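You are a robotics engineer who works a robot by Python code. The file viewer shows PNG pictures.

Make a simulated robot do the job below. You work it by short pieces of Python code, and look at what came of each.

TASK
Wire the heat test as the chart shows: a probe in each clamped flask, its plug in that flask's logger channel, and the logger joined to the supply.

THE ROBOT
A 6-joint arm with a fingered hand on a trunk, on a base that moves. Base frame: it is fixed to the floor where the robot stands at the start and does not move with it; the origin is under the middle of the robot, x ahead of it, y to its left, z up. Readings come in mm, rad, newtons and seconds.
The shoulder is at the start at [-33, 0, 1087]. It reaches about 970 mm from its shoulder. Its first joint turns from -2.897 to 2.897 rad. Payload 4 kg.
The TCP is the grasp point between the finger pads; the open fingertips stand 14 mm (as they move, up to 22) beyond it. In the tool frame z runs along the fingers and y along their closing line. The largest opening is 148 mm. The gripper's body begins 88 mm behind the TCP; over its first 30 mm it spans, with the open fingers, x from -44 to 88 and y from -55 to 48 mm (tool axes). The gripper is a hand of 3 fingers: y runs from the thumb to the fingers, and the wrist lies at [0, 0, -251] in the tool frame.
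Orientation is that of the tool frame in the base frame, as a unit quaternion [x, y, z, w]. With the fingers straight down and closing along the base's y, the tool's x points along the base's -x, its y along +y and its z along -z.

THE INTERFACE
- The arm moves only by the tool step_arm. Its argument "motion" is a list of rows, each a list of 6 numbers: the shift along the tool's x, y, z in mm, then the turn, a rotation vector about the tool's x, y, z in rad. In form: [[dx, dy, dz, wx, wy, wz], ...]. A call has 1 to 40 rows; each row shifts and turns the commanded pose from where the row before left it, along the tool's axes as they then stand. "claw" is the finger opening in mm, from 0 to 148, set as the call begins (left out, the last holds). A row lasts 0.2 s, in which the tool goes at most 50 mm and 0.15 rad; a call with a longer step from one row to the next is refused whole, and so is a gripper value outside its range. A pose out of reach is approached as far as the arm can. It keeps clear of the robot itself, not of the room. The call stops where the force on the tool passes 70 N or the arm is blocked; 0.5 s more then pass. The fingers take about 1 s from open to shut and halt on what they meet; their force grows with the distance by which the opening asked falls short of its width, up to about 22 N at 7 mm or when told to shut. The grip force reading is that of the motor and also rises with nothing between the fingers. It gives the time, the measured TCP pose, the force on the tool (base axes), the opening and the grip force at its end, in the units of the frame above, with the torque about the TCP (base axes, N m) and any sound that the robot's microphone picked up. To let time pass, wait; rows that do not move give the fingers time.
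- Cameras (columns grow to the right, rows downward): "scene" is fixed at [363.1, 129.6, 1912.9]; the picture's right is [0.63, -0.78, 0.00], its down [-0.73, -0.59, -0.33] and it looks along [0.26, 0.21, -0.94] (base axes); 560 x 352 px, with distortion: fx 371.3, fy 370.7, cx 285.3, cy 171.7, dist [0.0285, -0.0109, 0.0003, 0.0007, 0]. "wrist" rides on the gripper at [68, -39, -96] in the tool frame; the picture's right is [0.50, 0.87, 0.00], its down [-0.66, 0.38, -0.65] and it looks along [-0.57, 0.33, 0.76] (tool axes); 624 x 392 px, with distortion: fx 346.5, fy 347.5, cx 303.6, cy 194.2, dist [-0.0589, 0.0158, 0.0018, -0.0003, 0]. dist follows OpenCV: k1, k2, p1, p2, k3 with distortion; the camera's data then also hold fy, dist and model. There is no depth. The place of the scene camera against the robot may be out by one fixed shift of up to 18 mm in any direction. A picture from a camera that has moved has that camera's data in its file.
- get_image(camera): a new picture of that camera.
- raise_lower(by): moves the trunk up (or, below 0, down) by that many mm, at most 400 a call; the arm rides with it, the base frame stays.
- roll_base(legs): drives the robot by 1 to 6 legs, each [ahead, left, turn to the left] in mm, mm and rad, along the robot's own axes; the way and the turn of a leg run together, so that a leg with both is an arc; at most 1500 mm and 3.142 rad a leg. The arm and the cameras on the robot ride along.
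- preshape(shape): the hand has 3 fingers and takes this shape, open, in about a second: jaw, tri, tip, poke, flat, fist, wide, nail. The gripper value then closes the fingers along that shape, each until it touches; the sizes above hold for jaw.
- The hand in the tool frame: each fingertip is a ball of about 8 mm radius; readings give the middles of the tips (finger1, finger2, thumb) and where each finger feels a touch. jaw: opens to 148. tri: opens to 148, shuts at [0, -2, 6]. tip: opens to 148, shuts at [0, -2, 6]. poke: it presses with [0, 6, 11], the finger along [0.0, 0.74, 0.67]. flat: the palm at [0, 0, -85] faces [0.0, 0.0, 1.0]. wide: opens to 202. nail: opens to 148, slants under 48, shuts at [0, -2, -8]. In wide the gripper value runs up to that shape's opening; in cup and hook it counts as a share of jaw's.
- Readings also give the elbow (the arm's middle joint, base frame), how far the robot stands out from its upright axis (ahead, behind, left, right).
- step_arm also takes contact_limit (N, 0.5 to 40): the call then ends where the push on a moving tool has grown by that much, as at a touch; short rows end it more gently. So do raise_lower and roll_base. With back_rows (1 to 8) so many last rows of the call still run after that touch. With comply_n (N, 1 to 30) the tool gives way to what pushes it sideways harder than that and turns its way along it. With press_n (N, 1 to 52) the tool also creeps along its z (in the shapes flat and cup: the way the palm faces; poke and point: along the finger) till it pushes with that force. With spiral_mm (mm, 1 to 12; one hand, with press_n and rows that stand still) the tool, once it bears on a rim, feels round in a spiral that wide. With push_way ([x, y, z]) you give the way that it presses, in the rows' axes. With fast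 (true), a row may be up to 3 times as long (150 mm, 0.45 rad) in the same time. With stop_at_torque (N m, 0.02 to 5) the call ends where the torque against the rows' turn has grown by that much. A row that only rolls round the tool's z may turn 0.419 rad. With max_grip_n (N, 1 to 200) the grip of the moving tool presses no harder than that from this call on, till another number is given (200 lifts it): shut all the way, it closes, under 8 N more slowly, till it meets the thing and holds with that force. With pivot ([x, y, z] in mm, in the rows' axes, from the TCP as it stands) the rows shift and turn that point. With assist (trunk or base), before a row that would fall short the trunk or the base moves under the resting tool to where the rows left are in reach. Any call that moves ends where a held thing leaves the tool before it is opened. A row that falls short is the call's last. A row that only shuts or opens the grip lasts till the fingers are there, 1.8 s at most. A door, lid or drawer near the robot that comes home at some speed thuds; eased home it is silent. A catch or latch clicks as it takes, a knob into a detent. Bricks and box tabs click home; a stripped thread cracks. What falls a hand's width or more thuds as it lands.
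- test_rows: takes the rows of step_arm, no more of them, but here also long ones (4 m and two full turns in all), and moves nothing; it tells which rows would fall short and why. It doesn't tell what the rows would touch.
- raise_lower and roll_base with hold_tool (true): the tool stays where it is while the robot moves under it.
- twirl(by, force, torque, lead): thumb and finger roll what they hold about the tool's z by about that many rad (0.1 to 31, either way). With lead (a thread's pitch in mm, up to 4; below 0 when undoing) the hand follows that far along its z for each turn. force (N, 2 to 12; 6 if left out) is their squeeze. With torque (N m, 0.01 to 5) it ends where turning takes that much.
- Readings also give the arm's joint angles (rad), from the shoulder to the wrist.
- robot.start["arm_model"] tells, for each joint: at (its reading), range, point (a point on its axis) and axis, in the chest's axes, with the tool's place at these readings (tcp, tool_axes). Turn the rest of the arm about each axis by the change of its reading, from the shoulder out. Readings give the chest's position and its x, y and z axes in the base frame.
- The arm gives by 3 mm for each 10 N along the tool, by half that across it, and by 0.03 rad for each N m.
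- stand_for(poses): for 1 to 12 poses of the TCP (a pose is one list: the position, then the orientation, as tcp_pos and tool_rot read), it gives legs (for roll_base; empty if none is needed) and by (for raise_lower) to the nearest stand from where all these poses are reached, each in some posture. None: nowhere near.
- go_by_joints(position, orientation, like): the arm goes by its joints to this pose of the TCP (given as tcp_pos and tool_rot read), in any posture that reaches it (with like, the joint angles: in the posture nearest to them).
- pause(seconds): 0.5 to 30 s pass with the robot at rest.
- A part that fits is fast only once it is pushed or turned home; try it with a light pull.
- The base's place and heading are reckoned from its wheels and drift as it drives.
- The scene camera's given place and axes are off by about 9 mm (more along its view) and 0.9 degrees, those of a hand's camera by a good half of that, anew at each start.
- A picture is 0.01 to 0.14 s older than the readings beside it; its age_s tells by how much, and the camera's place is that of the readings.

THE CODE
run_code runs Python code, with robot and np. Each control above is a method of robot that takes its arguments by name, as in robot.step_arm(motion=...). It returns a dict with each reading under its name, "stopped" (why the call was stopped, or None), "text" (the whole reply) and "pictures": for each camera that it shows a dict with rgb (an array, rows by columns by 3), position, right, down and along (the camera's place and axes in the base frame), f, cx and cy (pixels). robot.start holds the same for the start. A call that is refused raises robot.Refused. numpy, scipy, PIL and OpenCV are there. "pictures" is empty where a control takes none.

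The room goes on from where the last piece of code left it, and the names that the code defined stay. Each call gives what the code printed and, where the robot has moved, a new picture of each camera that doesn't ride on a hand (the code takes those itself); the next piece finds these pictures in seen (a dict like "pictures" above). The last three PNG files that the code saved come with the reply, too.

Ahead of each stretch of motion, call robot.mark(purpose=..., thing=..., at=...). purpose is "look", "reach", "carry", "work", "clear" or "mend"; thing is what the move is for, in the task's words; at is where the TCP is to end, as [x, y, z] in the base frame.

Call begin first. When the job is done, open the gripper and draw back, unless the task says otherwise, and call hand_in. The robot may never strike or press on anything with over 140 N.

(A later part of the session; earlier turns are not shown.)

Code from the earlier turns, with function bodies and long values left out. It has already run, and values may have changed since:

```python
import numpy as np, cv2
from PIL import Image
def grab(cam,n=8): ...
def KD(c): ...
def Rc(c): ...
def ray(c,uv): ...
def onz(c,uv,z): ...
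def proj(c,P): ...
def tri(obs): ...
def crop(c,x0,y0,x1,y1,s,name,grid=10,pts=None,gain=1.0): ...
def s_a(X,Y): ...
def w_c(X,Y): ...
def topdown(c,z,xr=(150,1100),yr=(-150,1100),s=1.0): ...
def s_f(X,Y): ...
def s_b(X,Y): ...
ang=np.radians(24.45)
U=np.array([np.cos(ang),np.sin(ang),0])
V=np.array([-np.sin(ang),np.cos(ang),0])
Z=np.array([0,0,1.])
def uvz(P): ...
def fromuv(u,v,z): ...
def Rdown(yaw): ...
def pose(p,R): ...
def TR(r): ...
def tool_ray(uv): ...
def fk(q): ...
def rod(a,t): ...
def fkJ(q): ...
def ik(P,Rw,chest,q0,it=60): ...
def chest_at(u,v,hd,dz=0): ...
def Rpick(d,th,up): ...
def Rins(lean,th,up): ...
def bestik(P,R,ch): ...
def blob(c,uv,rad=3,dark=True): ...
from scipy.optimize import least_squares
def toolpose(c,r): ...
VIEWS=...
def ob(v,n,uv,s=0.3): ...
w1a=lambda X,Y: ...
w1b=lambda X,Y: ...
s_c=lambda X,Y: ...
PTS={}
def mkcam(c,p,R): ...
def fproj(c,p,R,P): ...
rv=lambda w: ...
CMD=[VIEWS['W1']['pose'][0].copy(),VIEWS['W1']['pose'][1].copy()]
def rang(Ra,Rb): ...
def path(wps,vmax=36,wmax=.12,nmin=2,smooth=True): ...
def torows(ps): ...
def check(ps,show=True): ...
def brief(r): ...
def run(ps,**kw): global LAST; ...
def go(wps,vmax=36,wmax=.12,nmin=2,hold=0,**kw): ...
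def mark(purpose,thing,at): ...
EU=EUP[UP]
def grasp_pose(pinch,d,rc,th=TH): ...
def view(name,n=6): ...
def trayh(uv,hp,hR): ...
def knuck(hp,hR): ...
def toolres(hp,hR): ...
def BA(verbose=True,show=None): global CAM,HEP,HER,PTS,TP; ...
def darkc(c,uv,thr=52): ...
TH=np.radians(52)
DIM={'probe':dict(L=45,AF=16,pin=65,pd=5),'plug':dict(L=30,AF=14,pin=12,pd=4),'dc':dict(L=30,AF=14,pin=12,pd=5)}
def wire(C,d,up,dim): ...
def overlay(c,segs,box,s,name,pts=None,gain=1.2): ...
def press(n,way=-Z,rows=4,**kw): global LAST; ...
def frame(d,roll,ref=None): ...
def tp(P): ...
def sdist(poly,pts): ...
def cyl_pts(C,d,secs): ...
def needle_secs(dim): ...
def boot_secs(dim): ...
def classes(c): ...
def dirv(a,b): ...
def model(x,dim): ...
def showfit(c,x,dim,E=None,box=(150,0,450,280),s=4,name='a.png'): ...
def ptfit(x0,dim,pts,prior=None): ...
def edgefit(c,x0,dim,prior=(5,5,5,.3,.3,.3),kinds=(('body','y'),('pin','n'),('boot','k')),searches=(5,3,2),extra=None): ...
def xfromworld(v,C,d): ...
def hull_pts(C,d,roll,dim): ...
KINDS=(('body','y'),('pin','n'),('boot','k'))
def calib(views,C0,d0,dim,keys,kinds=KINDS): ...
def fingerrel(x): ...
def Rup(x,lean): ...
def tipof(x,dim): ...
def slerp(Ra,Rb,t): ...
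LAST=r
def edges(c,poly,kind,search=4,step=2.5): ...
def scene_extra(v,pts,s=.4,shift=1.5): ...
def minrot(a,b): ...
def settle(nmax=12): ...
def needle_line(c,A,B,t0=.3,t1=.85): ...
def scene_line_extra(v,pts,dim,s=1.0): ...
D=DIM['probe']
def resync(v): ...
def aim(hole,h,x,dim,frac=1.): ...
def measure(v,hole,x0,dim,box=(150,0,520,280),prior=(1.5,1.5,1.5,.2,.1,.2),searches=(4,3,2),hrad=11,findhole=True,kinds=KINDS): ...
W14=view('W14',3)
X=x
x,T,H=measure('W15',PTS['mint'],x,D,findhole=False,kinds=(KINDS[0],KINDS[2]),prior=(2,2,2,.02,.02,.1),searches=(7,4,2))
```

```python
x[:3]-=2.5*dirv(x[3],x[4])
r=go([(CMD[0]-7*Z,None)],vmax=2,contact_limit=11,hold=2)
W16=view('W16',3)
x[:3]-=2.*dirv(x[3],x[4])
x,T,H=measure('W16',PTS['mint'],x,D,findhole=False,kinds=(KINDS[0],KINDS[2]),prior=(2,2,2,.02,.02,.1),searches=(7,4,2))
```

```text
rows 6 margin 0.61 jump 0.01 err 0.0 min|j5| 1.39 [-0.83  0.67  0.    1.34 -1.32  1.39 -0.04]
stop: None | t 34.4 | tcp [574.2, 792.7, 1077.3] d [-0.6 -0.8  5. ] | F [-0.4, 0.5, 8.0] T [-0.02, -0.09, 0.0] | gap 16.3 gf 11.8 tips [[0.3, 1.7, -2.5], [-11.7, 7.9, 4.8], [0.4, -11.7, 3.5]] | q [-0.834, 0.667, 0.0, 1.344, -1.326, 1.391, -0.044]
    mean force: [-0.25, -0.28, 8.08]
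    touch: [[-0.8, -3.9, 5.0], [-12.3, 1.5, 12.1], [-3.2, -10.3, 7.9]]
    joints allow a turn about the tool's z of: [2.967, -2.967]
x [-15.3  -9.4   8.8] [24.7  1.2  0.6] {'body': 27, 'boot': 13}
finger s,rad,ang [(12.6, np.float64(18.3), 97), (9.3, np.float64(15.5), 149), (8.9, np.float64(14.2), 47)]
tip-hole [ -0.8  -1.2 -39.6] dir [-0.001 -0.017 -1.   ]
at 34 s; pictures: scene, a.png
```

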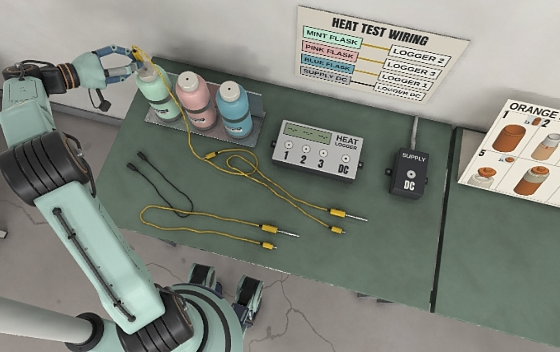

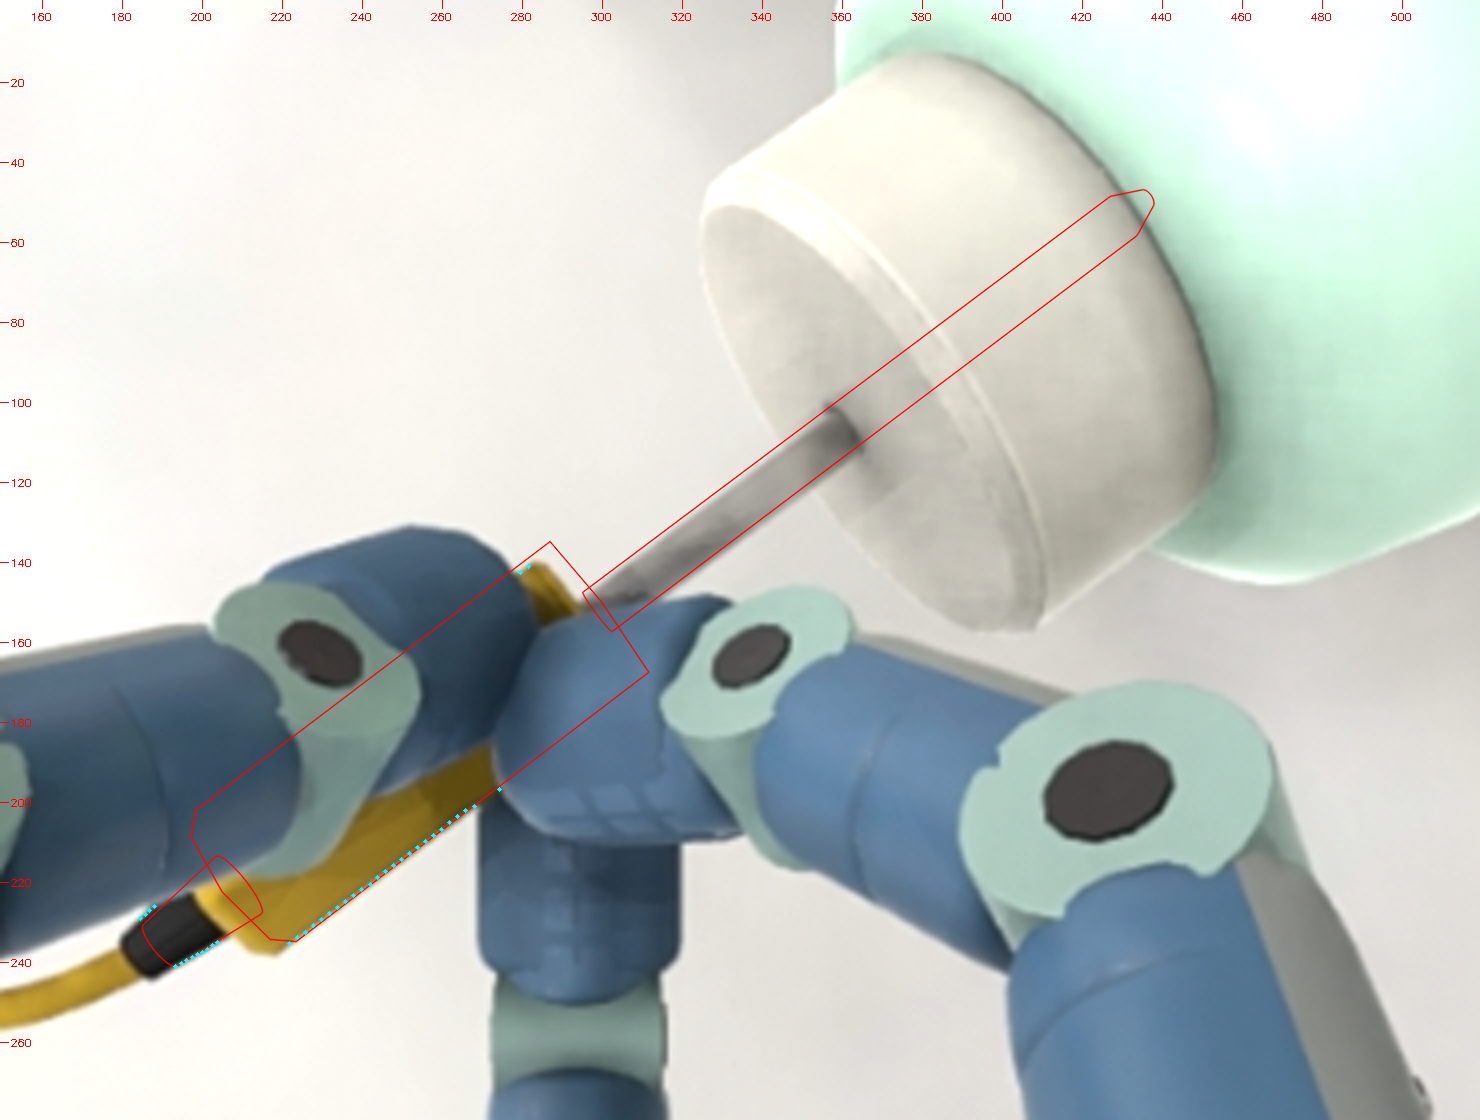

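```python
r=go([(CMD[0]+7.5*Z,None)],vmax=2,hold=3)
W17=view('W17',3)
Image.fromarray(np.hstack([cv2.resize(c['rgb'][40:260,170:450],None,fx=2.7,fy=2.7,interpolation=cv2.INTER_CUBIC) for c in (W16,W17)])).save('a.png')
```

```text
rows 6 margin 0.61 jump 0.01 err 0.0 min|j5| 1.39 [-0.83  0.66  0.    1.34 -1.32  1.39 -0.06]
stop: None | t 36.3 | tcp [577.0, 792.4, 1079.6] d [ 2.2 -1.1 -0.2] | F [-0.9, -0.9, -4.4] T [0.07, 0.05, -0.02] | gap 14.7 gf 12.0 tips [[2.3, 1.2, -1.4], [-9.9, 8.6, 5.0], [0.1, -10.8, 4.1]] | q [-0.833, 0.66, 0.0, 1.342, -1.319, 1.391, -0.056]
    mean force: [-0.78, -0.59, -4.99]
    touch: [[-1.3, -0.1, 6.5], [-11.1, 4.2, 13.1], [-4.7, -8.4, 9.4]]
    joints allow a turn about the tool's z of: [2.967, -2.967]
at 36 s; pictures: scene, a.png
```

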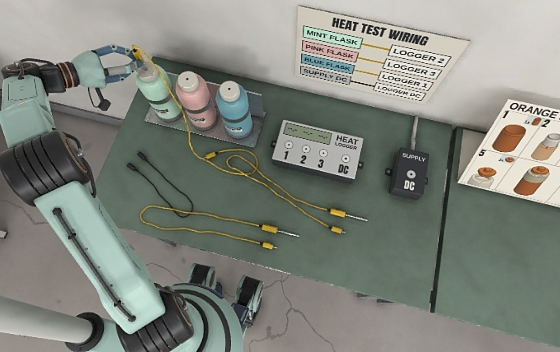

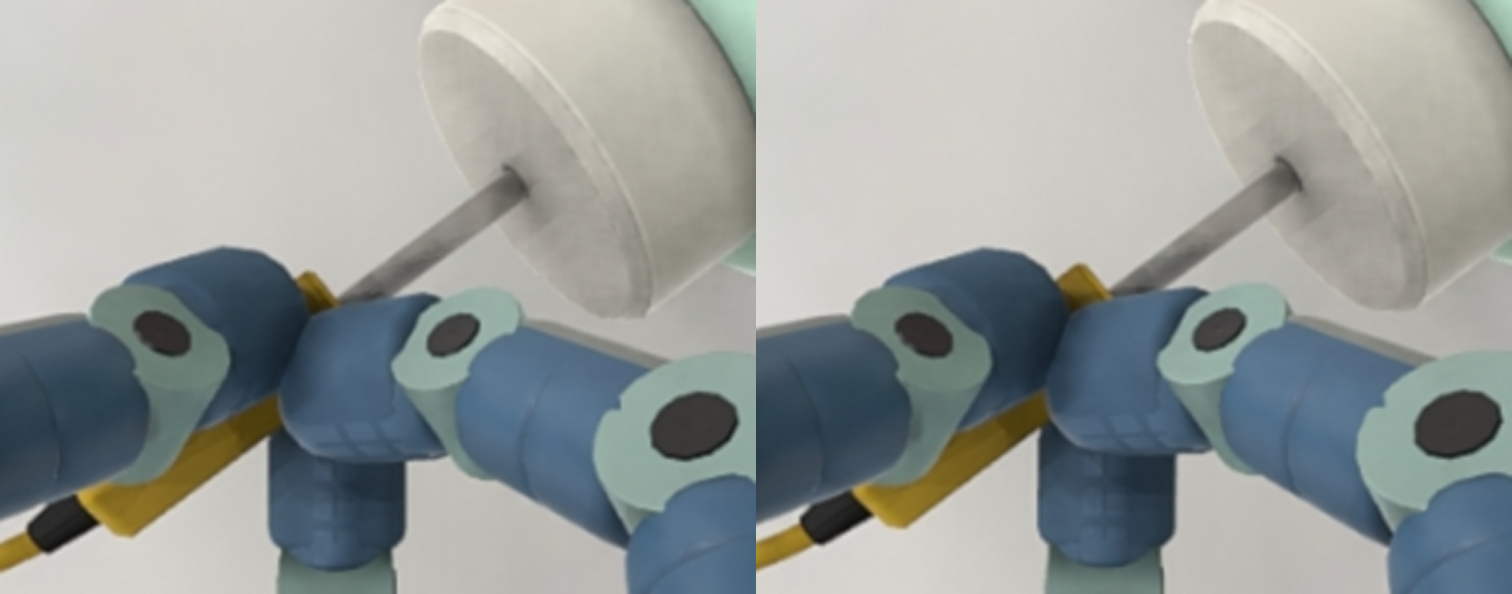

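```python
S6=grab('scene',10)
def tabletop(c,z,ur,vr,s,name,pts=None):
    us=np.arange(ur[1],ur[0],-1/s); vs=np.arange(vr[1],vr[0],-1/s); A,B=np.meshgrid(us,vs,indexing='ij'); P=A[...,None]*U+B[...,None]*V+z*Z
    uv=fproj(c,c['position'],Rc(c),P); q=(P-c['position'])@Rc(c); uv[(q[...,2]<=0)|(np.hypot(q[...,0],q[...,1])>1.4*q[...,2])]=-10
    a=cv2.remap(c['rgb'],uv[...,0].astype(np.float32),uv[...,1].astype(np.float32),cv2.INTER_CUBIC); st=100 if s<2 else (50 if s<4 else 10)
    for x in range((ur[0]//st+1)*st,ur[1],st):
        r=int((ur[1]-x)*s); cv2.putText(a,str(x),(2,r+4),0,.4,(255,0,0),1)
        for y in range((vr[0]//st+1)*st,vr[1],st): cv2.circle(a,(int((vr[1]-y)*s),r),1,(255,0,0),-1)
    for y in range((vr[0]//st+1)*st,vr[1],st): cv2.putText(a,str(y),(int((vr[1]-y)*s)-12,12),0,.4,(255,0,0),1)
    for p in (pts if pts is not None else []):
        q=uvz(p); cv2.drawMarker(a,(int((vr[1]-q[1])*s),int((ur[1]-q[0])*s)),(255,0,255),cv2.MARKER_CROSS,9,1)
    Image.fromarray(a).save(name)
def scam(c): return mkcam(c,CAM['S']['position'],Rc(CAM['S']))
ZT=PTS['Bprobe'][2]-7.8; print(ZT)
tabletop(scam(S6),ZT+6,(620,860),(80,420),4,'a.png')
```

```text
800.2583660995972
at 36 s; pictures: a.png
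```

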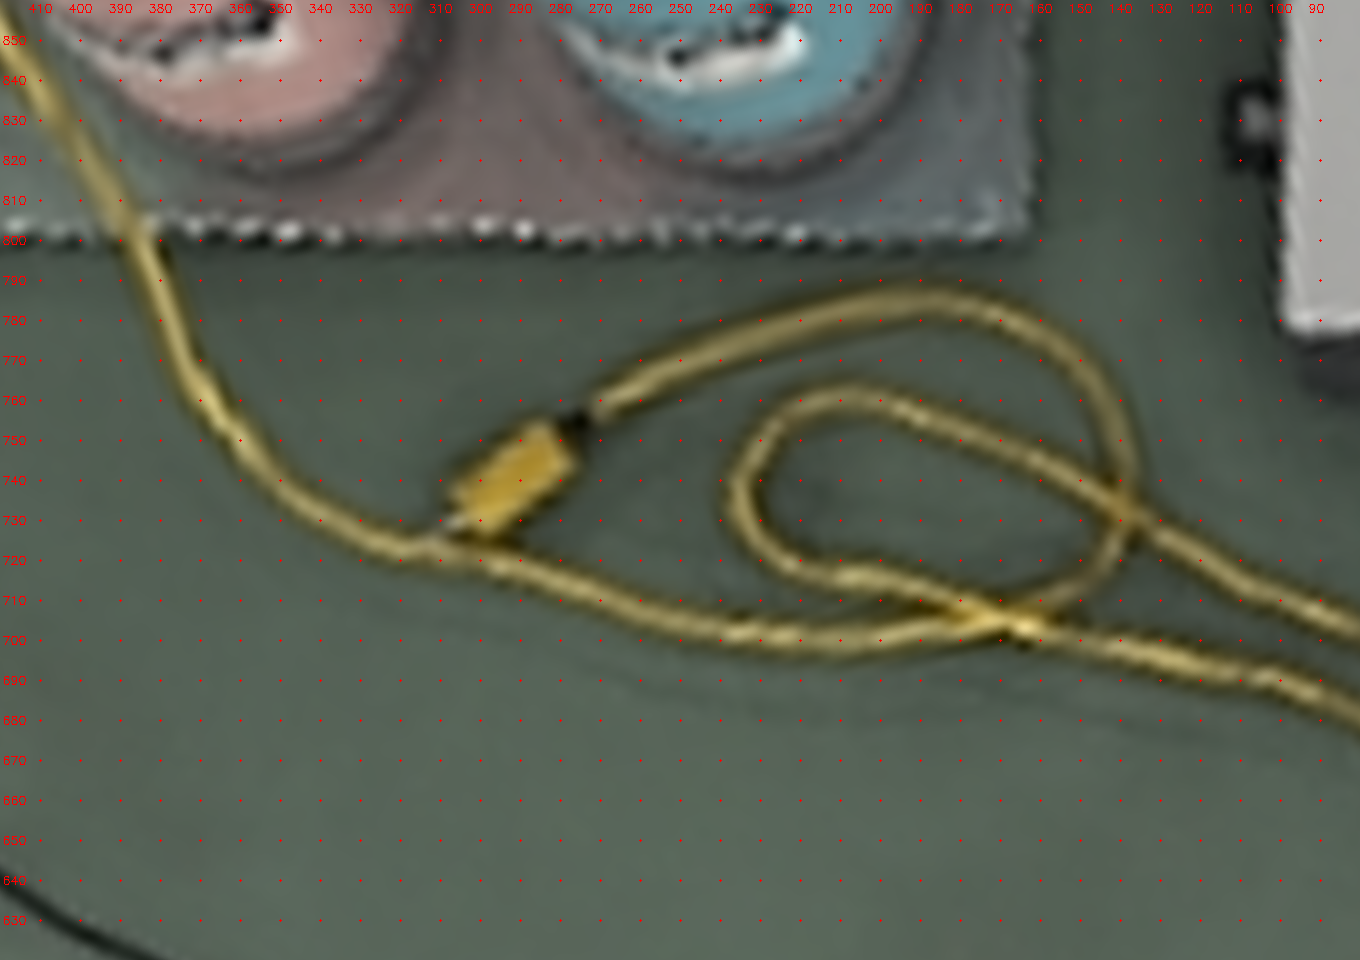

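```python
def dirT(deg): return np.cos(np.radians(deg))*U+np.sin(np.radians(deg))*V
resync('W17')
Cpl=fromuv(740,292,ZT+6.4); dpl=dirT(128); dh=dirT(106)
pg,Rg=grasp_pose(Cpl-5*dpl+2*Z,dh,16,TH); pre=pg+38*Z-10*dh
mark('clear','probe in the mint flask',CMD[0]-50*CMD[1][:,2])
c0=CMD[0].copy(); R_=CMD[1].copy()
r=run([(c0-1.5*Z,R_),(c0-1.5*Z,R_),(c0-1.5*Z-4*R_[:,2],R_)],claw=36)
wps=[(CMD[0]-55*R_[:,2],slerp(R_,Rg,.03)),(fromuv(690,420,1075),slerp(R_,Rg,.4)),(fromuv(690,295,950),slerp(R_,Rg,.85)),(pre,Rg)]
ps=path(wps); check(ps)
for p,R in ps[::2]+ps[-1:]: print(uvz(p).round(0),uvz(p-251*R[:,2]).round(0),uvz(p+R@HEP).round(0))
print(robot.test_rows(motion=torows(ps))['text'])
```

```text
stop: None | t 37.4 | tcp [571.2, 793.7, 1080.4] d [-2.3 -0.3  0.6] | F [-0.2, 0.9, 0.1] T [0.0, 0.01, 0.01] | gap 35.1 gf 0.1 tips [[21.9, 12.9, 5.3], [-23.3, 13.2, 5.6], [0.0, -26.5, 5.6]] | q [-0.84, 0.66, 0.0, 1.342, -1.318, 1.398, -0.054]
    joints allow a turn about the tool's z of: [2.967, -2.967]
rows 22 margin 0.54 jump 0.20 err 0.1 min|j5| 0.84 [ 0.2   0.78  0.    1.61  0.85  1.27 -1.56]
[ 841.  496. 1087.] [ 669.  645. 1194.] [ 717.  513. 1092.]
[ 804.  520. 1102.] [ 642.  662. 1232.] [ 681.  539. 1116.]
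[ 764.  504. 1098.] [ 626.  624. 1270.] [ 645.  524. 1130.]
[ 723.  466. 1089.] [ 612.  557. 1295.] [ 609.  484. 1138.]
[ 693.  427. 1078.] [ 612.  480. 1309.] [ 587.  438. 1142.]
[ 681.  394. 1062.] [ 629.  406. 1307.] [ 584.  397. 1140.]
[ 674.  358. 1038.] [ 651.  326. 1286.] [ 587.  349. 1126.]
[ 674.  325. 1006.] [ 677.  247. 1245.] [ 597.  302. 1101.]
[683. 301. 969.] [ 708.  180. 1187.] [ 615.  263. 1067.]
[703. 289. 924.] [ 745.  132. 1115.] [ 645.  238. 1022.]
[737. 280. 870.] [ 790.   95. 1031.] [685. 216. 964.]
[746. 279. 857.] [ 800.   89. 1011.] [696. 212. 950.]
every row is in reach
fingertips at the last pose, as now bent (base frame): [[549.0, 578.0, 874.0], [581.0, 575.0, 844.0], [547.0, 545.0, 844.0]]
at 37 s; pictures: scene
```

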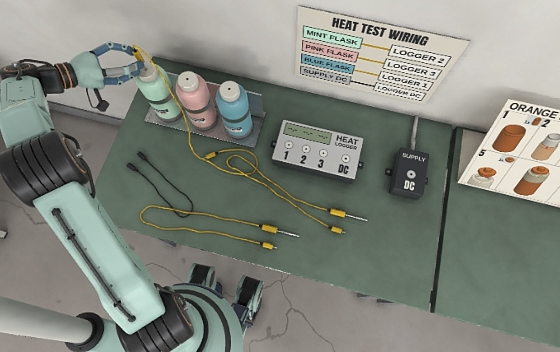

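```python
mark('reach','plug of the mint probe',pg)
r=run(ps,claw=32)
W18=view('W18',5); S7=grab('scene',4)
crop(W18,0,0,624,392,2,'a.png',grid=50,pts=proj(CAM['W18'],[Cpl,Cpl+28*dpl,PTS['plC']]))
crop(S7,100,20,300,220,5,'b.png',grid=20)
```

```text
stop: None | t 42.3 | tcp [561.7, 562.0, 857.0] d [-1.9 -0.3  0.3] | F [0.6, 0.1, 0.5] T [0.03, 0.0, -0.04] | gap 31.2 gf 0.0 tips [[20.0, 12.5, 6.0], [-20.5, 11.4, 5.6], [0.2, -23.2, 5.4]] | q [0.195, 0.782, 0.0, 1.607, 0.848, 1.276, -1.562]
    joints allow a turn about the tool's z of: [4.538, -1.396]
at 42 s; pictures: scene, a.png, b.png
```

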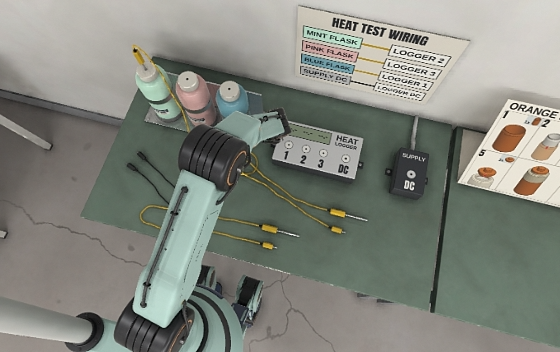

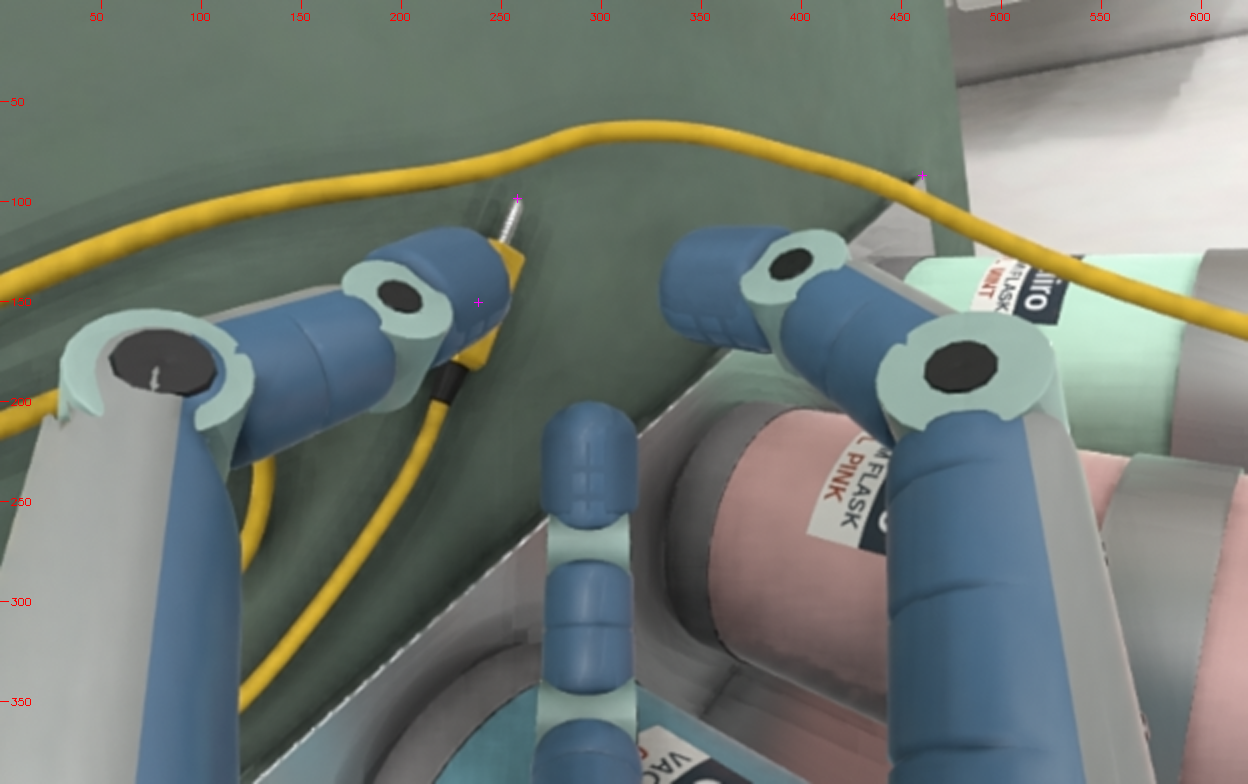

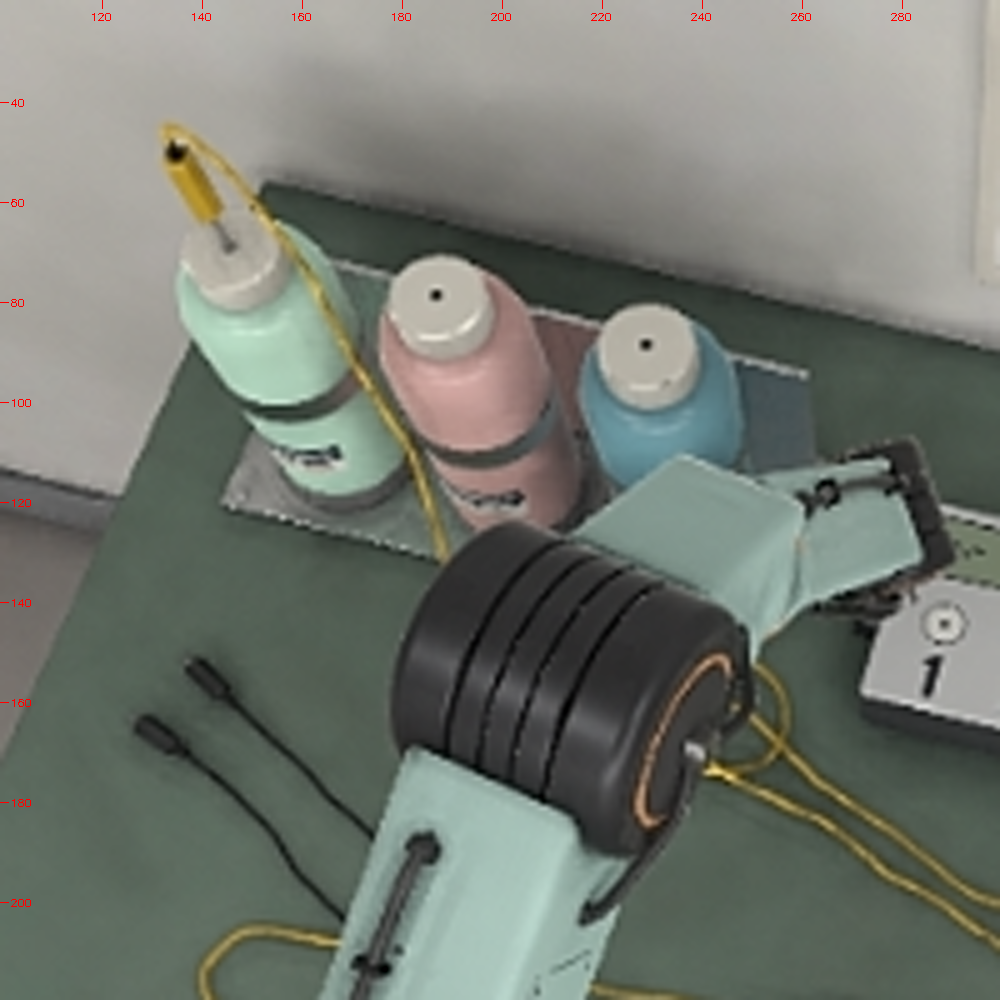

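```python
DIM['plug']={k:(v*1.015 if k!='cs' else v) for k,v in DIM['plug'].items()}
def xw(v,C,d):
    c=CAM[v]; p,R=c['position'],Rc(c); Rt=R@HER.T; dt=Rt.T@d; Ct=HEP+Rt.T@(C-p)
    x=np.r_[Ct,np.arctan2(dt[2],dt@EU),np.arcsin(dt@np.cross(Z,EU)),0]; e1,e2,_=frame(dt,0); zt=Rt.T@Z; x[5]=np.arctan2(-(zt@e1),zt@e2); return x
def ontable(v,C0,d0,dim,kinds=KINDS,searches=(6,4,2),box=(170,60,400,280),zc=None):
    zc=ZT+dim['AF']/2 if zc is None else zc; y0=np.r_[C0[:2],np.arctan2(d0[1],d0[0])]; y=y0.copy(); c=VIEWS[v]['c']
    g=lambda y:xw(v,np.r_[y[:2],zc],np.array([np.cos(y[2]),np.sin(y[2]),0]))
    for se in searches:
        M=model(g(y),dim); E={k:edges(c,M[k],kd,se,1.5) for k,kd in kinds}
        y=least_squares(lambda y:np.concatenate([sdist(model(g(y),dim)[k],E[k]) for k in E if len(E[k])]+[(y-y0)/[4,4,.15]]),y,loss='cauchy',x_scale=[1,1,.03]).x
    showfit(c,g(y),dim,E,box=box,s=5); C=np.r_[y[:2],zc]; d=np.array([np.cos(y[2]),np.sin(y[2]),0])
    print('on table',uvz(C).round(1),'dir',round(np.degrees(y[2]-ang),1),{k:len(e) for k,e in E.items()}); return C,d
def twopts(v,tipuv,bootuv,dim):
    zc=ZT+dim['AF']/2; A=onz(CAM[v],tipuv,zc); B=onz(CAM[v],bootuv,zc); d=(A-B)/np.linalg.norm(A-B); print('len',np.linalg.norm(A-B).round(1),dim['L']+dim['pin']+dim['bl'])
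    return (A+B)/2-d*(dim['pin']-dim['bl'])/2,d
D=DIM['plug']
Cpl,dpl=twopts('W18',(259,98.5),(220,200),D); Cpl,dpl=ontable('W18',Cpl,dpl,D)
def tipsrel(v,C,d):
    p,R=VIEWS[v]['pose']; print('tips s,lat,h',((np.array(LAST['fingertips'])@R.T+p-C)@np.array([d,np.cross(Z,d),Z]).T).round(1).tolist())
resync('W18')
pg,Rg=grasp_pose(np.r_[Cpl[:2],ZT+8.8]-4*dpl,dh,23.5,TH)
r=go([(pg+7*Z,Rg)],vmax=15)
r=go([(pg-5*Z,Rg)],vmax=3,contact_limit=3.5)
W19=view('W19',4); Cpl,dpl=ontable('W19',Cpl,dpl,D); tipsrel('W19',Cpl,dpl)
```

```text
len 53.6 52.272499999999994
on table [740.3 291.7 806.8] dir 126.3 {'body': 44, 'pin': 34, 'boot': 12}
rows 3 margin 0.75 jump 0.02 err 0.0 min|j5| 1.23 [ 0.18  0.83  0.    1.61  0.88  1.23 -1.6 ]
stop: None | t 43.3 | tcp [553.2, 573.4, 830.4] d [-1.9  1.5  1.4] | F [1.0, 0.4, -0.3] T [0.0, 0.06, 0.02] | gap 31.2 gf 0.0 tips [[20.0, 12.5, 6.0], [-20.5, 11.4, 5.6], [0.2, -23.2, 5.4]] | q [0.171, 0.827, 0.0, 1.62, 0.88, 1.225, -1.595]
    joints allow a turn about the tool's z of: [4.538, -1.396]
rows 6 margin 0.78 jump 0.01 err 0.0 min|j5| 1.22 [ 0.17  0.86  0.    1.6   0.88  1.22 -1.61]
stop: stopped in row 6: the force on the tool changed by as much as was asked; the commanded pose now lies on the row's line, as far along as the tool got | t 45.0 | tcp [553.1, 572.4, 822.4] d [0. 0. 0.] | F [-0.2, -0.2, 0.2] T [0.0, 0.01, 0.02] | gap 31.3 gf 0.1 tips [[20.0, 12.5, 6.0], [-20.5, 11.4, 5.6], [-0.4, -23.1, 6.5]] | q [0.171, 0.843, 0.0, 1.614, 0.883, 1.218, -1.602]
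    touch: [-, -, [-4.8, -24.9, 14.0]]
    joints allow a turn about the tool's z of: [4.538, -1.396]
    stopped in row 6: the force on the tool changed by as much as was asked; the commanded pose now lies on the row's line, as far along as the tool got
on table [740.4 291.  806.8] dir 125.4 {'body': 67, 'pin': 42, 'boot': 0}
tips s,lat,h [[17.9, -8.2, 29.9], [-9.6, -19.0, 2.2], [4.5, 18.4, 1.8]]
at 45 s; pictures: scene, a.png
```

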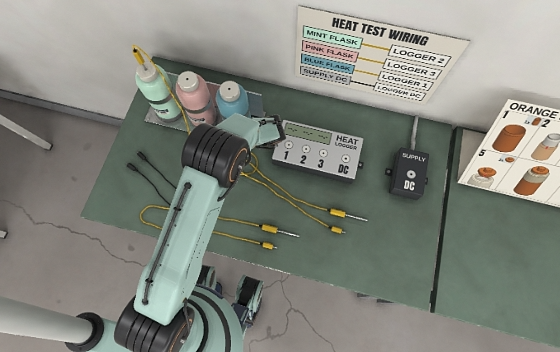

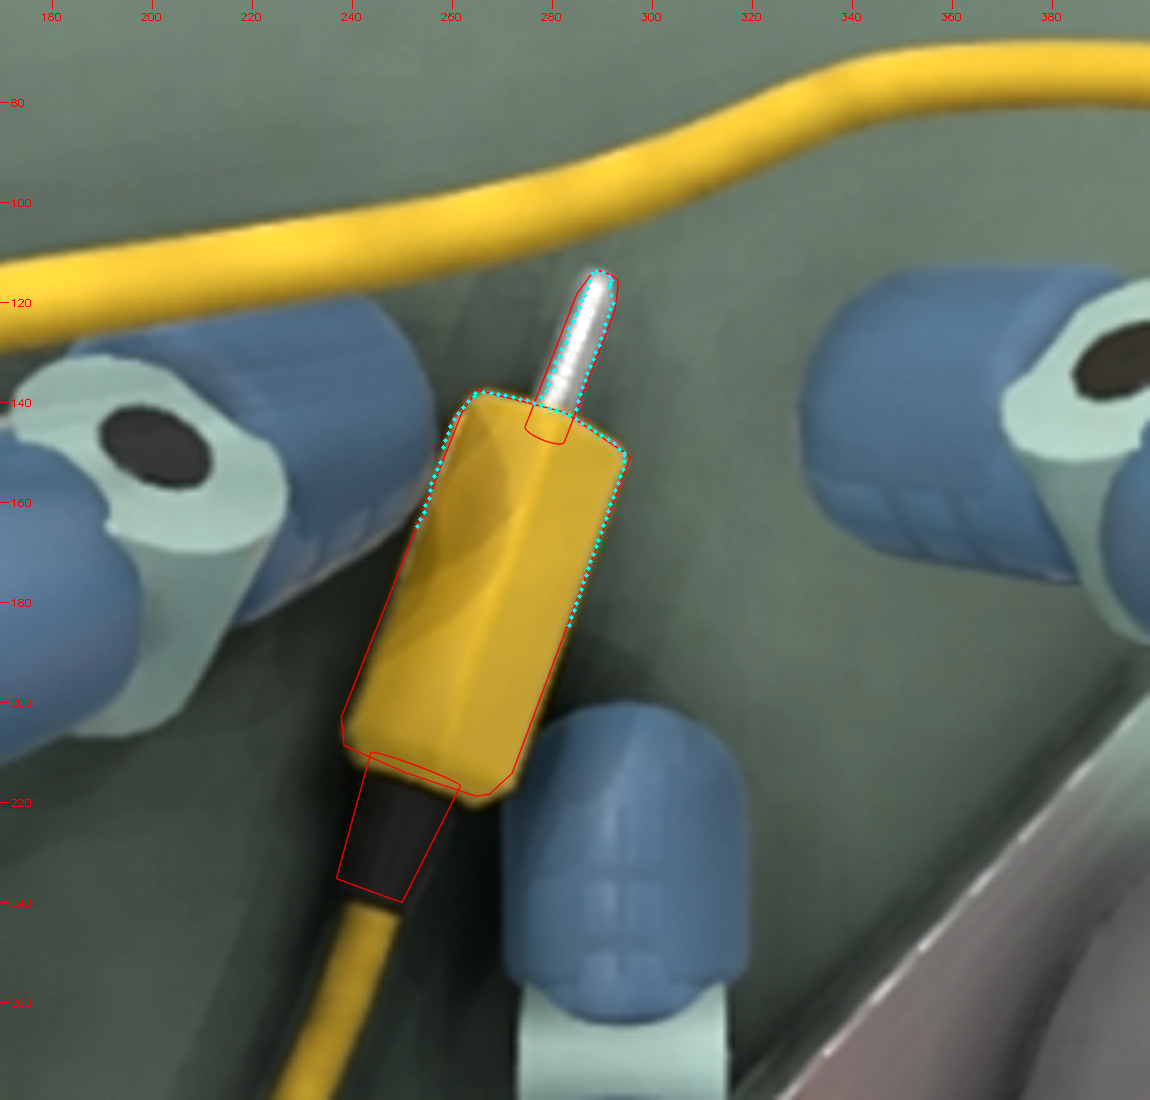

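```python
dm,xs,Es,y=calib(['W18','W19'],Cpl,dpl,dict(DIM['plug'],L=29.5),['L','AF','pin','ch','cs','bl']); DIM['plug']=D=dm
resync('W19'); c0=CMD[0].copy(); R_=CMD[1].copy(); lat=np.cross(Z,dh)
t=c0-4*dh+3*lat-3.5*Z
r=run([((c0+t)/2+.8*Z,R_),(t,R_)],claw=22,max_grip_n=12)
r=run([(t-.7*Z,R_)]*4,claw=0,max_grip_n=12)
W20=view('W20',4)
x=xw('W20',Cpl+2*lat,dirT(112)); showfit(W20,x,D,box=(170,60,400,280),s=5); fingerrel(x)
```

```text
[553.63 571.83 806.43   2.63   0.  ] {'L': 29.07, 'AF': 12.99, 'pin': 13.19, 'pd': 3.35, 'ch': 2.05, 'cs': 0.77, 'cone': 2.23, 'tipr': 1.12, 'b0': 3.65, 'b1': 2.64, 'bl': 10.35} [-0.2  0.2 -0.   0.2 -0.2 -0.1]
stop: None | t 45.8 | tcp [554.1, 566.2, 820.2] d [-0.3 -1.1  1.8] | F [0.8, 0.9, 0.1] T [0.0, -0.01, 0.0] | gap 23.7 gf 4.3 tips [[4.3, 2.2, -0.9], [-9.1, 7.0, 1.8], [0.5, -12.3, 2.1]] | q [0.182, 0.848, 0.0, 1.616, 0.878, 1.22, -1.613]
    touch: [-, [-7.4, 1.8, 6.2], [-3.4, -9.0, 4.8]]
    joints allow a turn about the tool's z of: [4.538, -1.396]
stop: None | t 47.1 | tcp [554.5, 565.8, 819.7] d [ 0.1 -1.5  2. ] | F [0.5, -1.2, 3.2] T [-0.02, 0.03, 0.01] | gap 16.8 gf 4.5 tips [[7.7, 3.8, 3.5], [-9.6, 8.2, 3.2], [0.0, -13.4, 4.3]] | q [0.183, 0.85, 0.0, 1.613, 0.878, 1.22, -1.613]
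    mean force: [0.4, -0.48, 2.67]
    touch: [-, [-10.7, 2.1, 3.8], [-4.4, -9.2, 7.4]]
    joints allow a turn about the tool's z of: [4.538, -1.396]
finger s,rad,ang [(3.1, np.float64(17.3), 89), (-6.3, np.float64(13.4), 146), (-4.5, np.float64(13.2), 22)]
at 47 s; pictures: scene, a.png
```

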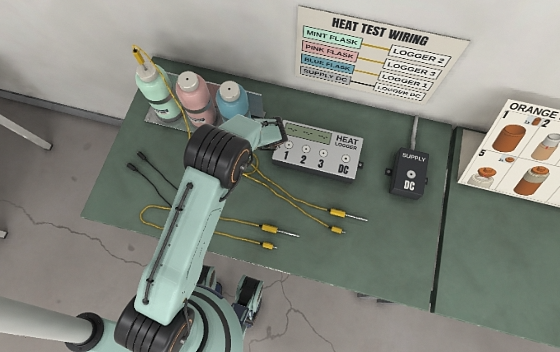

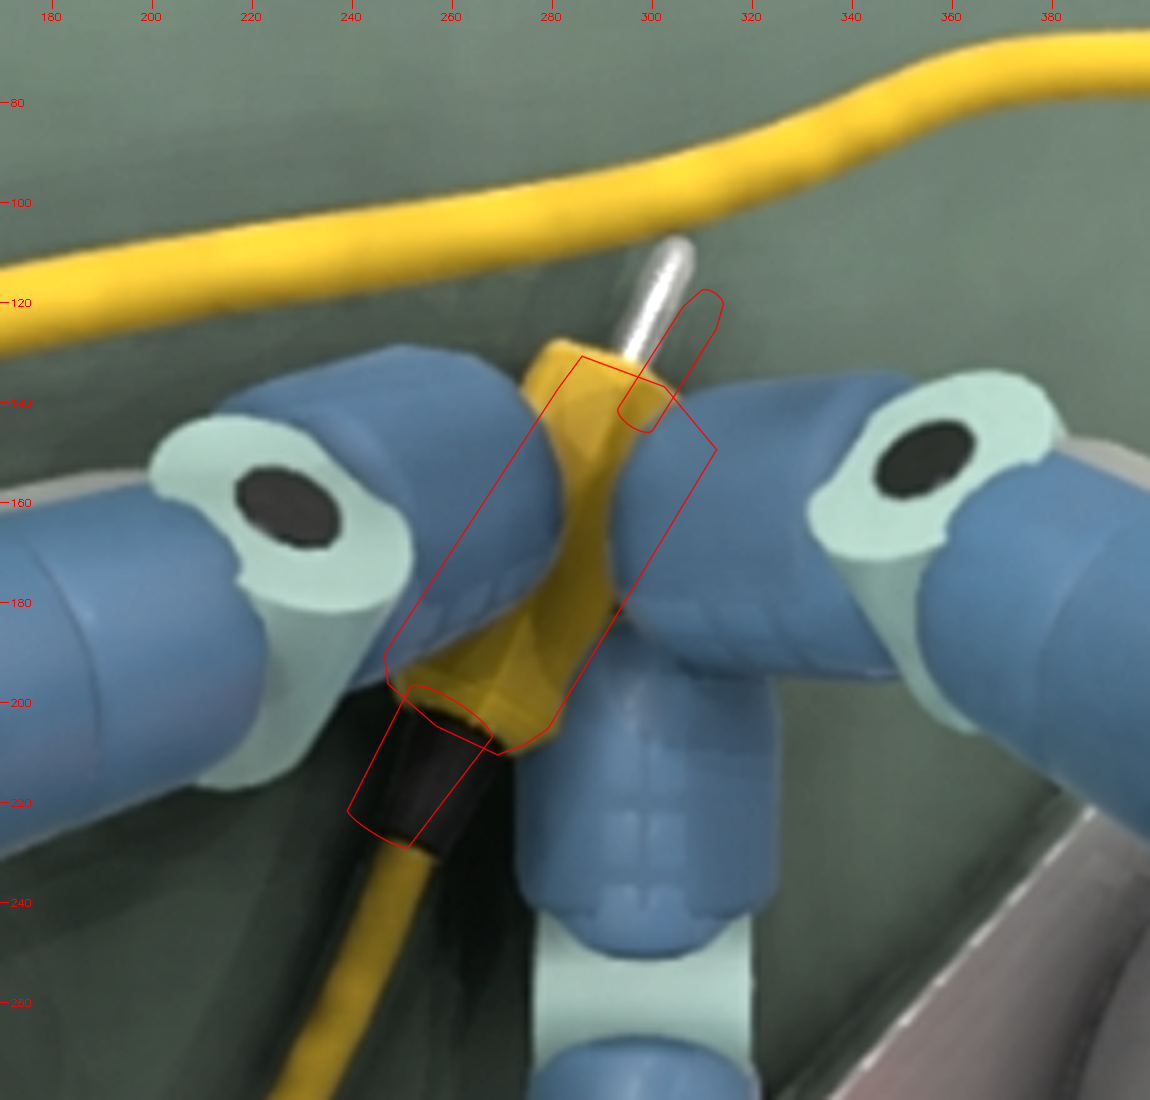

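```python
def inhand(v,x0,dim,tipuv=None,bootuv=None,prior=(2,2,2,.2,.2,.3),box=(170,60,400,280),searches=(4,3,2),kinds=KINDS,name='a.png'):
    c=VIEWS[v]['c']; x=np.array(x0,float)
    if tipuv is not None:
        pts=[(dim['L']/2+dim['pin'],tipuv)]+([(-dim['L']/2-dim['bl'],bootuv)] if bootuv is not None else [])
        x=ptfit(x,dim,pts,prior=np.array([2,2,2,.3,.3,.01]))
    x,E,sd=edgefit(c,x,dim,searches=searches,prior=prior,kinds=kinds); showfit(c,x,dim,E,box=box,s=5 if box[2]-box[0]<260 else 4,name=name)
    p,R=VIEWS[v]['pose']; print('x',x[:3].round(1),np.degrees(x[3:]).round(1),'sd',sd[:3].round(1),np.degrees(sd[3:]).round(1),{k:len(e) for k,e in E.items()},'C',uvz(p+R@x[:3]).round(1),'d',uvz(R@dirv(x[3],x[4])).round(3)); fingerrel(x); return x
def fingerrel(x):
    e1,e2,d=frame(dirv(x[3],x[4]),x[5]); q=(np.array(LAST['fingertips'])-x[:3])@np.array([d,e1,e2]).T
    print('finger s,rad,ang',[(round(a[0],1),round(float(np.hypot(a[1],a[2])),1),round(np.degrees(np.arctan2(a[2],a[1])))) for a in q.tolist()])
settle(); W20=view('W20',4)
X=inhand('W20',x,D,(305.5,107.5),(251,229))
```

```text
x [-5.8 -3.8 12.7] [ 49.7 -15.8 -10.4] sd [0.9 0.5 1.8] [1.4 1.2 3. ] {'body': 17, 'pin': 33, 'boot': 1} C [737.8 291.  806.2] d [-0.528  0.848  0.037]
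finger s,rad,ang [(2.9, 17.8, 90), (-8.6, 13.2, 139), (-3.0, 13.7, 22)]
at 47 s; pictures: a.png
```

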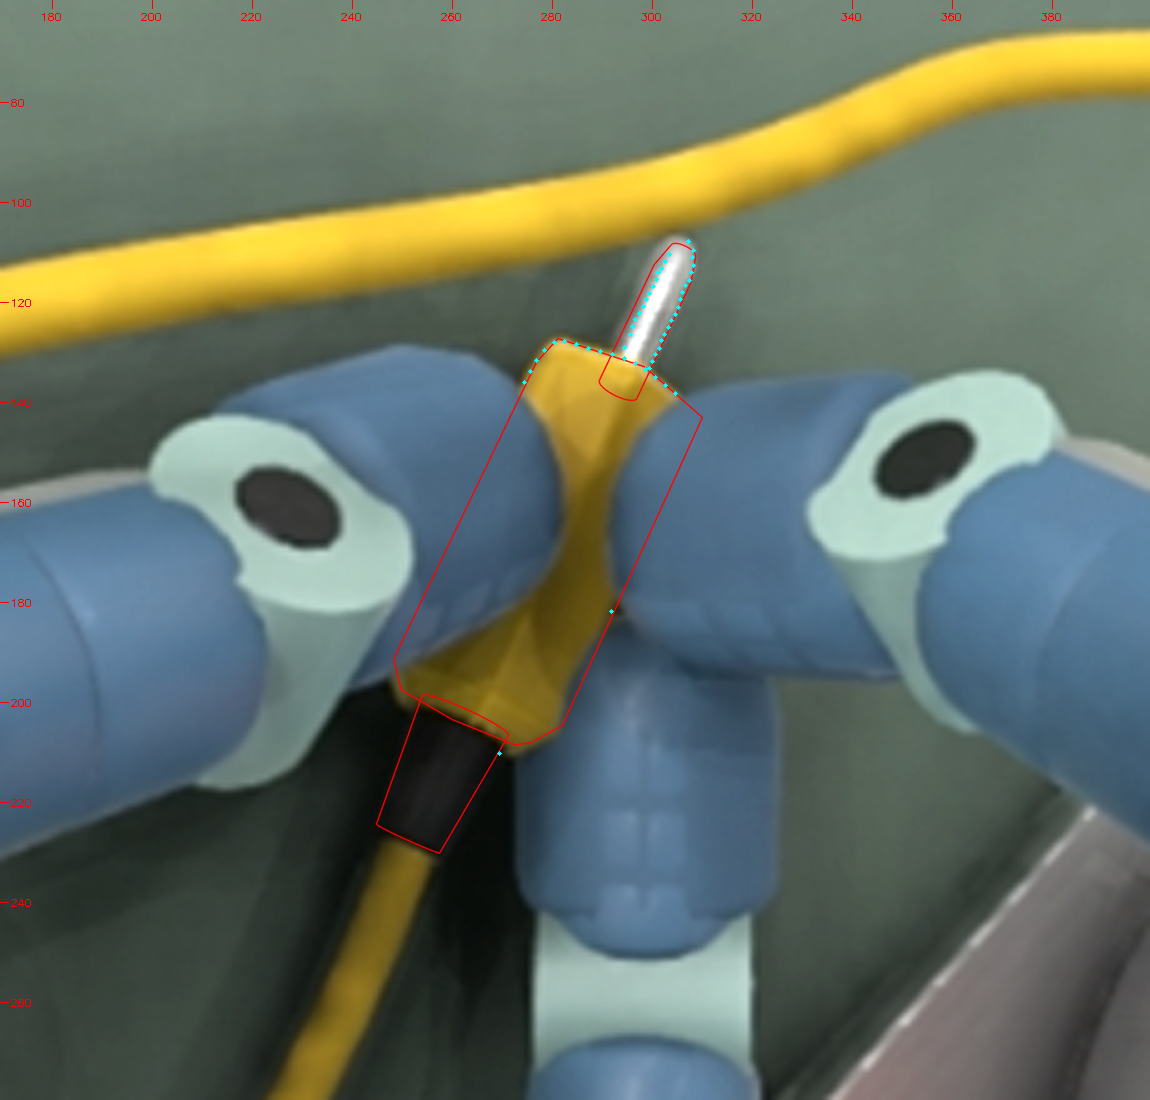

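```python
r=press(8,rows=5)
settle(); W21=view('W21',4)
X=inhand('W21',X,D,searches=(6,4,2))
p,R=VIEWS['W21']['pose']; tipsrel('W21',p+R@X[:3],dirT(120))
```

```text
stop: None | t 48.3 | tcp [554.2, 565.5, 817.9] d [-0.2 -1.8  0.2] | F [1.3, -1.7, 6.1] T [-0.04, -0.02, 0.02] | gap 16.8 gf 5.1 tips [[7.7, 3.8, 3.5], [-9.0, 9.1, 2.8], [-0.1, -11.9, 3.4]] | q [0.183, 0.852, 0.0, 1.613, 0.878, 1.22, -1.614]
    mean force: [-0.12, -1.35, 5.29]
    touch: [-, [-8.9, 3.2, 3.9], [-4.4, -8.9, 6.5]]
    joints allow a turn about the tool's z of: [4.538, -1.396]
x [-5.8 -2.5 13.4] [ 50.  -22.8 -22.7] sd [1.  0.8 2. ] [ 4.   3.3 10.1] {'body': 12, 'pin': 22, 'boot': 0} C [738.1 292.  804.2] d [-0.627  0.778  0.033]
finger s,rad,ang [(2.3, 17.7, 93), (-10.2, 12.4, 137), (-2.7, 14.6, 32)]
tips s,lat,h [[1.6, 0.9, 17.8], [-9.1, -9.8, 8.9], [-4.9, 12.5, 6.4]]
at 48 s; pictures: scene, a.png
```

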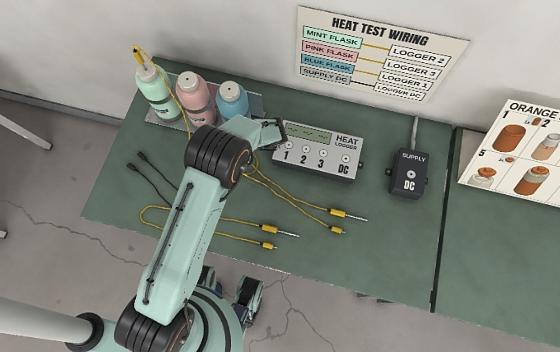

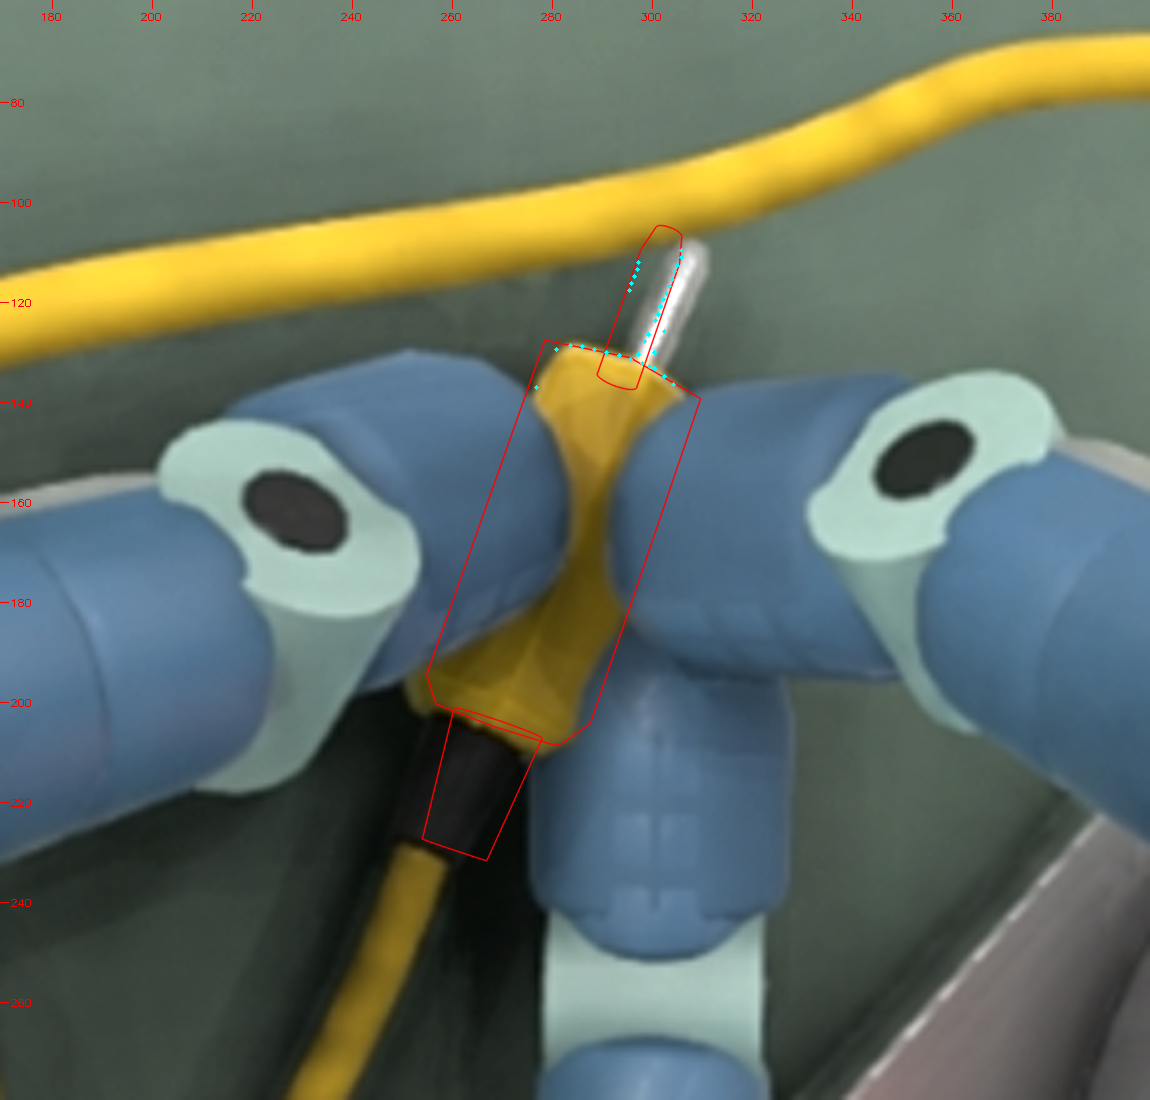

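```python
mark('mend','plug of the mint probe',CMD[0]-1*Z)
r=press(6,rows=7,claw=24)
W22=view('W22',4); Cpl,dpl=ontable('W22',fromuv(738,291,ZT+6.5),dirT(122),D,searches=(5,3,2)); tipsrel('W22',Cpl,dpl)
```

```text
stop: None | t 50.8 | tcp [553.9, 567.3, 822.6] d [-1.   1.5  5.2] | F [2.9, 0.2, 7.9] T [0.04, 0.05, -0.03] | gap 23.5 gf 0.0 tips [[16.7, 9.0, 6.0], [-18.7, 9.5, 6.7], [0.2, -21.4, 6.1]] | q [0.182, 0.843, 0.0, 1.614, 0.878, 1.223, -1.609]
    mean force: [0.75, 1.46, 9.45]
    touch: [-, [-26.2, 9.1, 11.2], [-5.1, -22.9, 15.8]]
    joints allow a turn about the tool's z of: [4.538, -1.396]
on table [738.  290.3 806.8] dir 124.8 {'body': 67, 'pin': 36, 'boot': 0}
tips s,lat,h [[11.4, -4.3, 26.5], [-11.7, -15.5, 2.2], [0.1, 18.7, 3.3]]
at 51 s; pictures: scene, a.png
```

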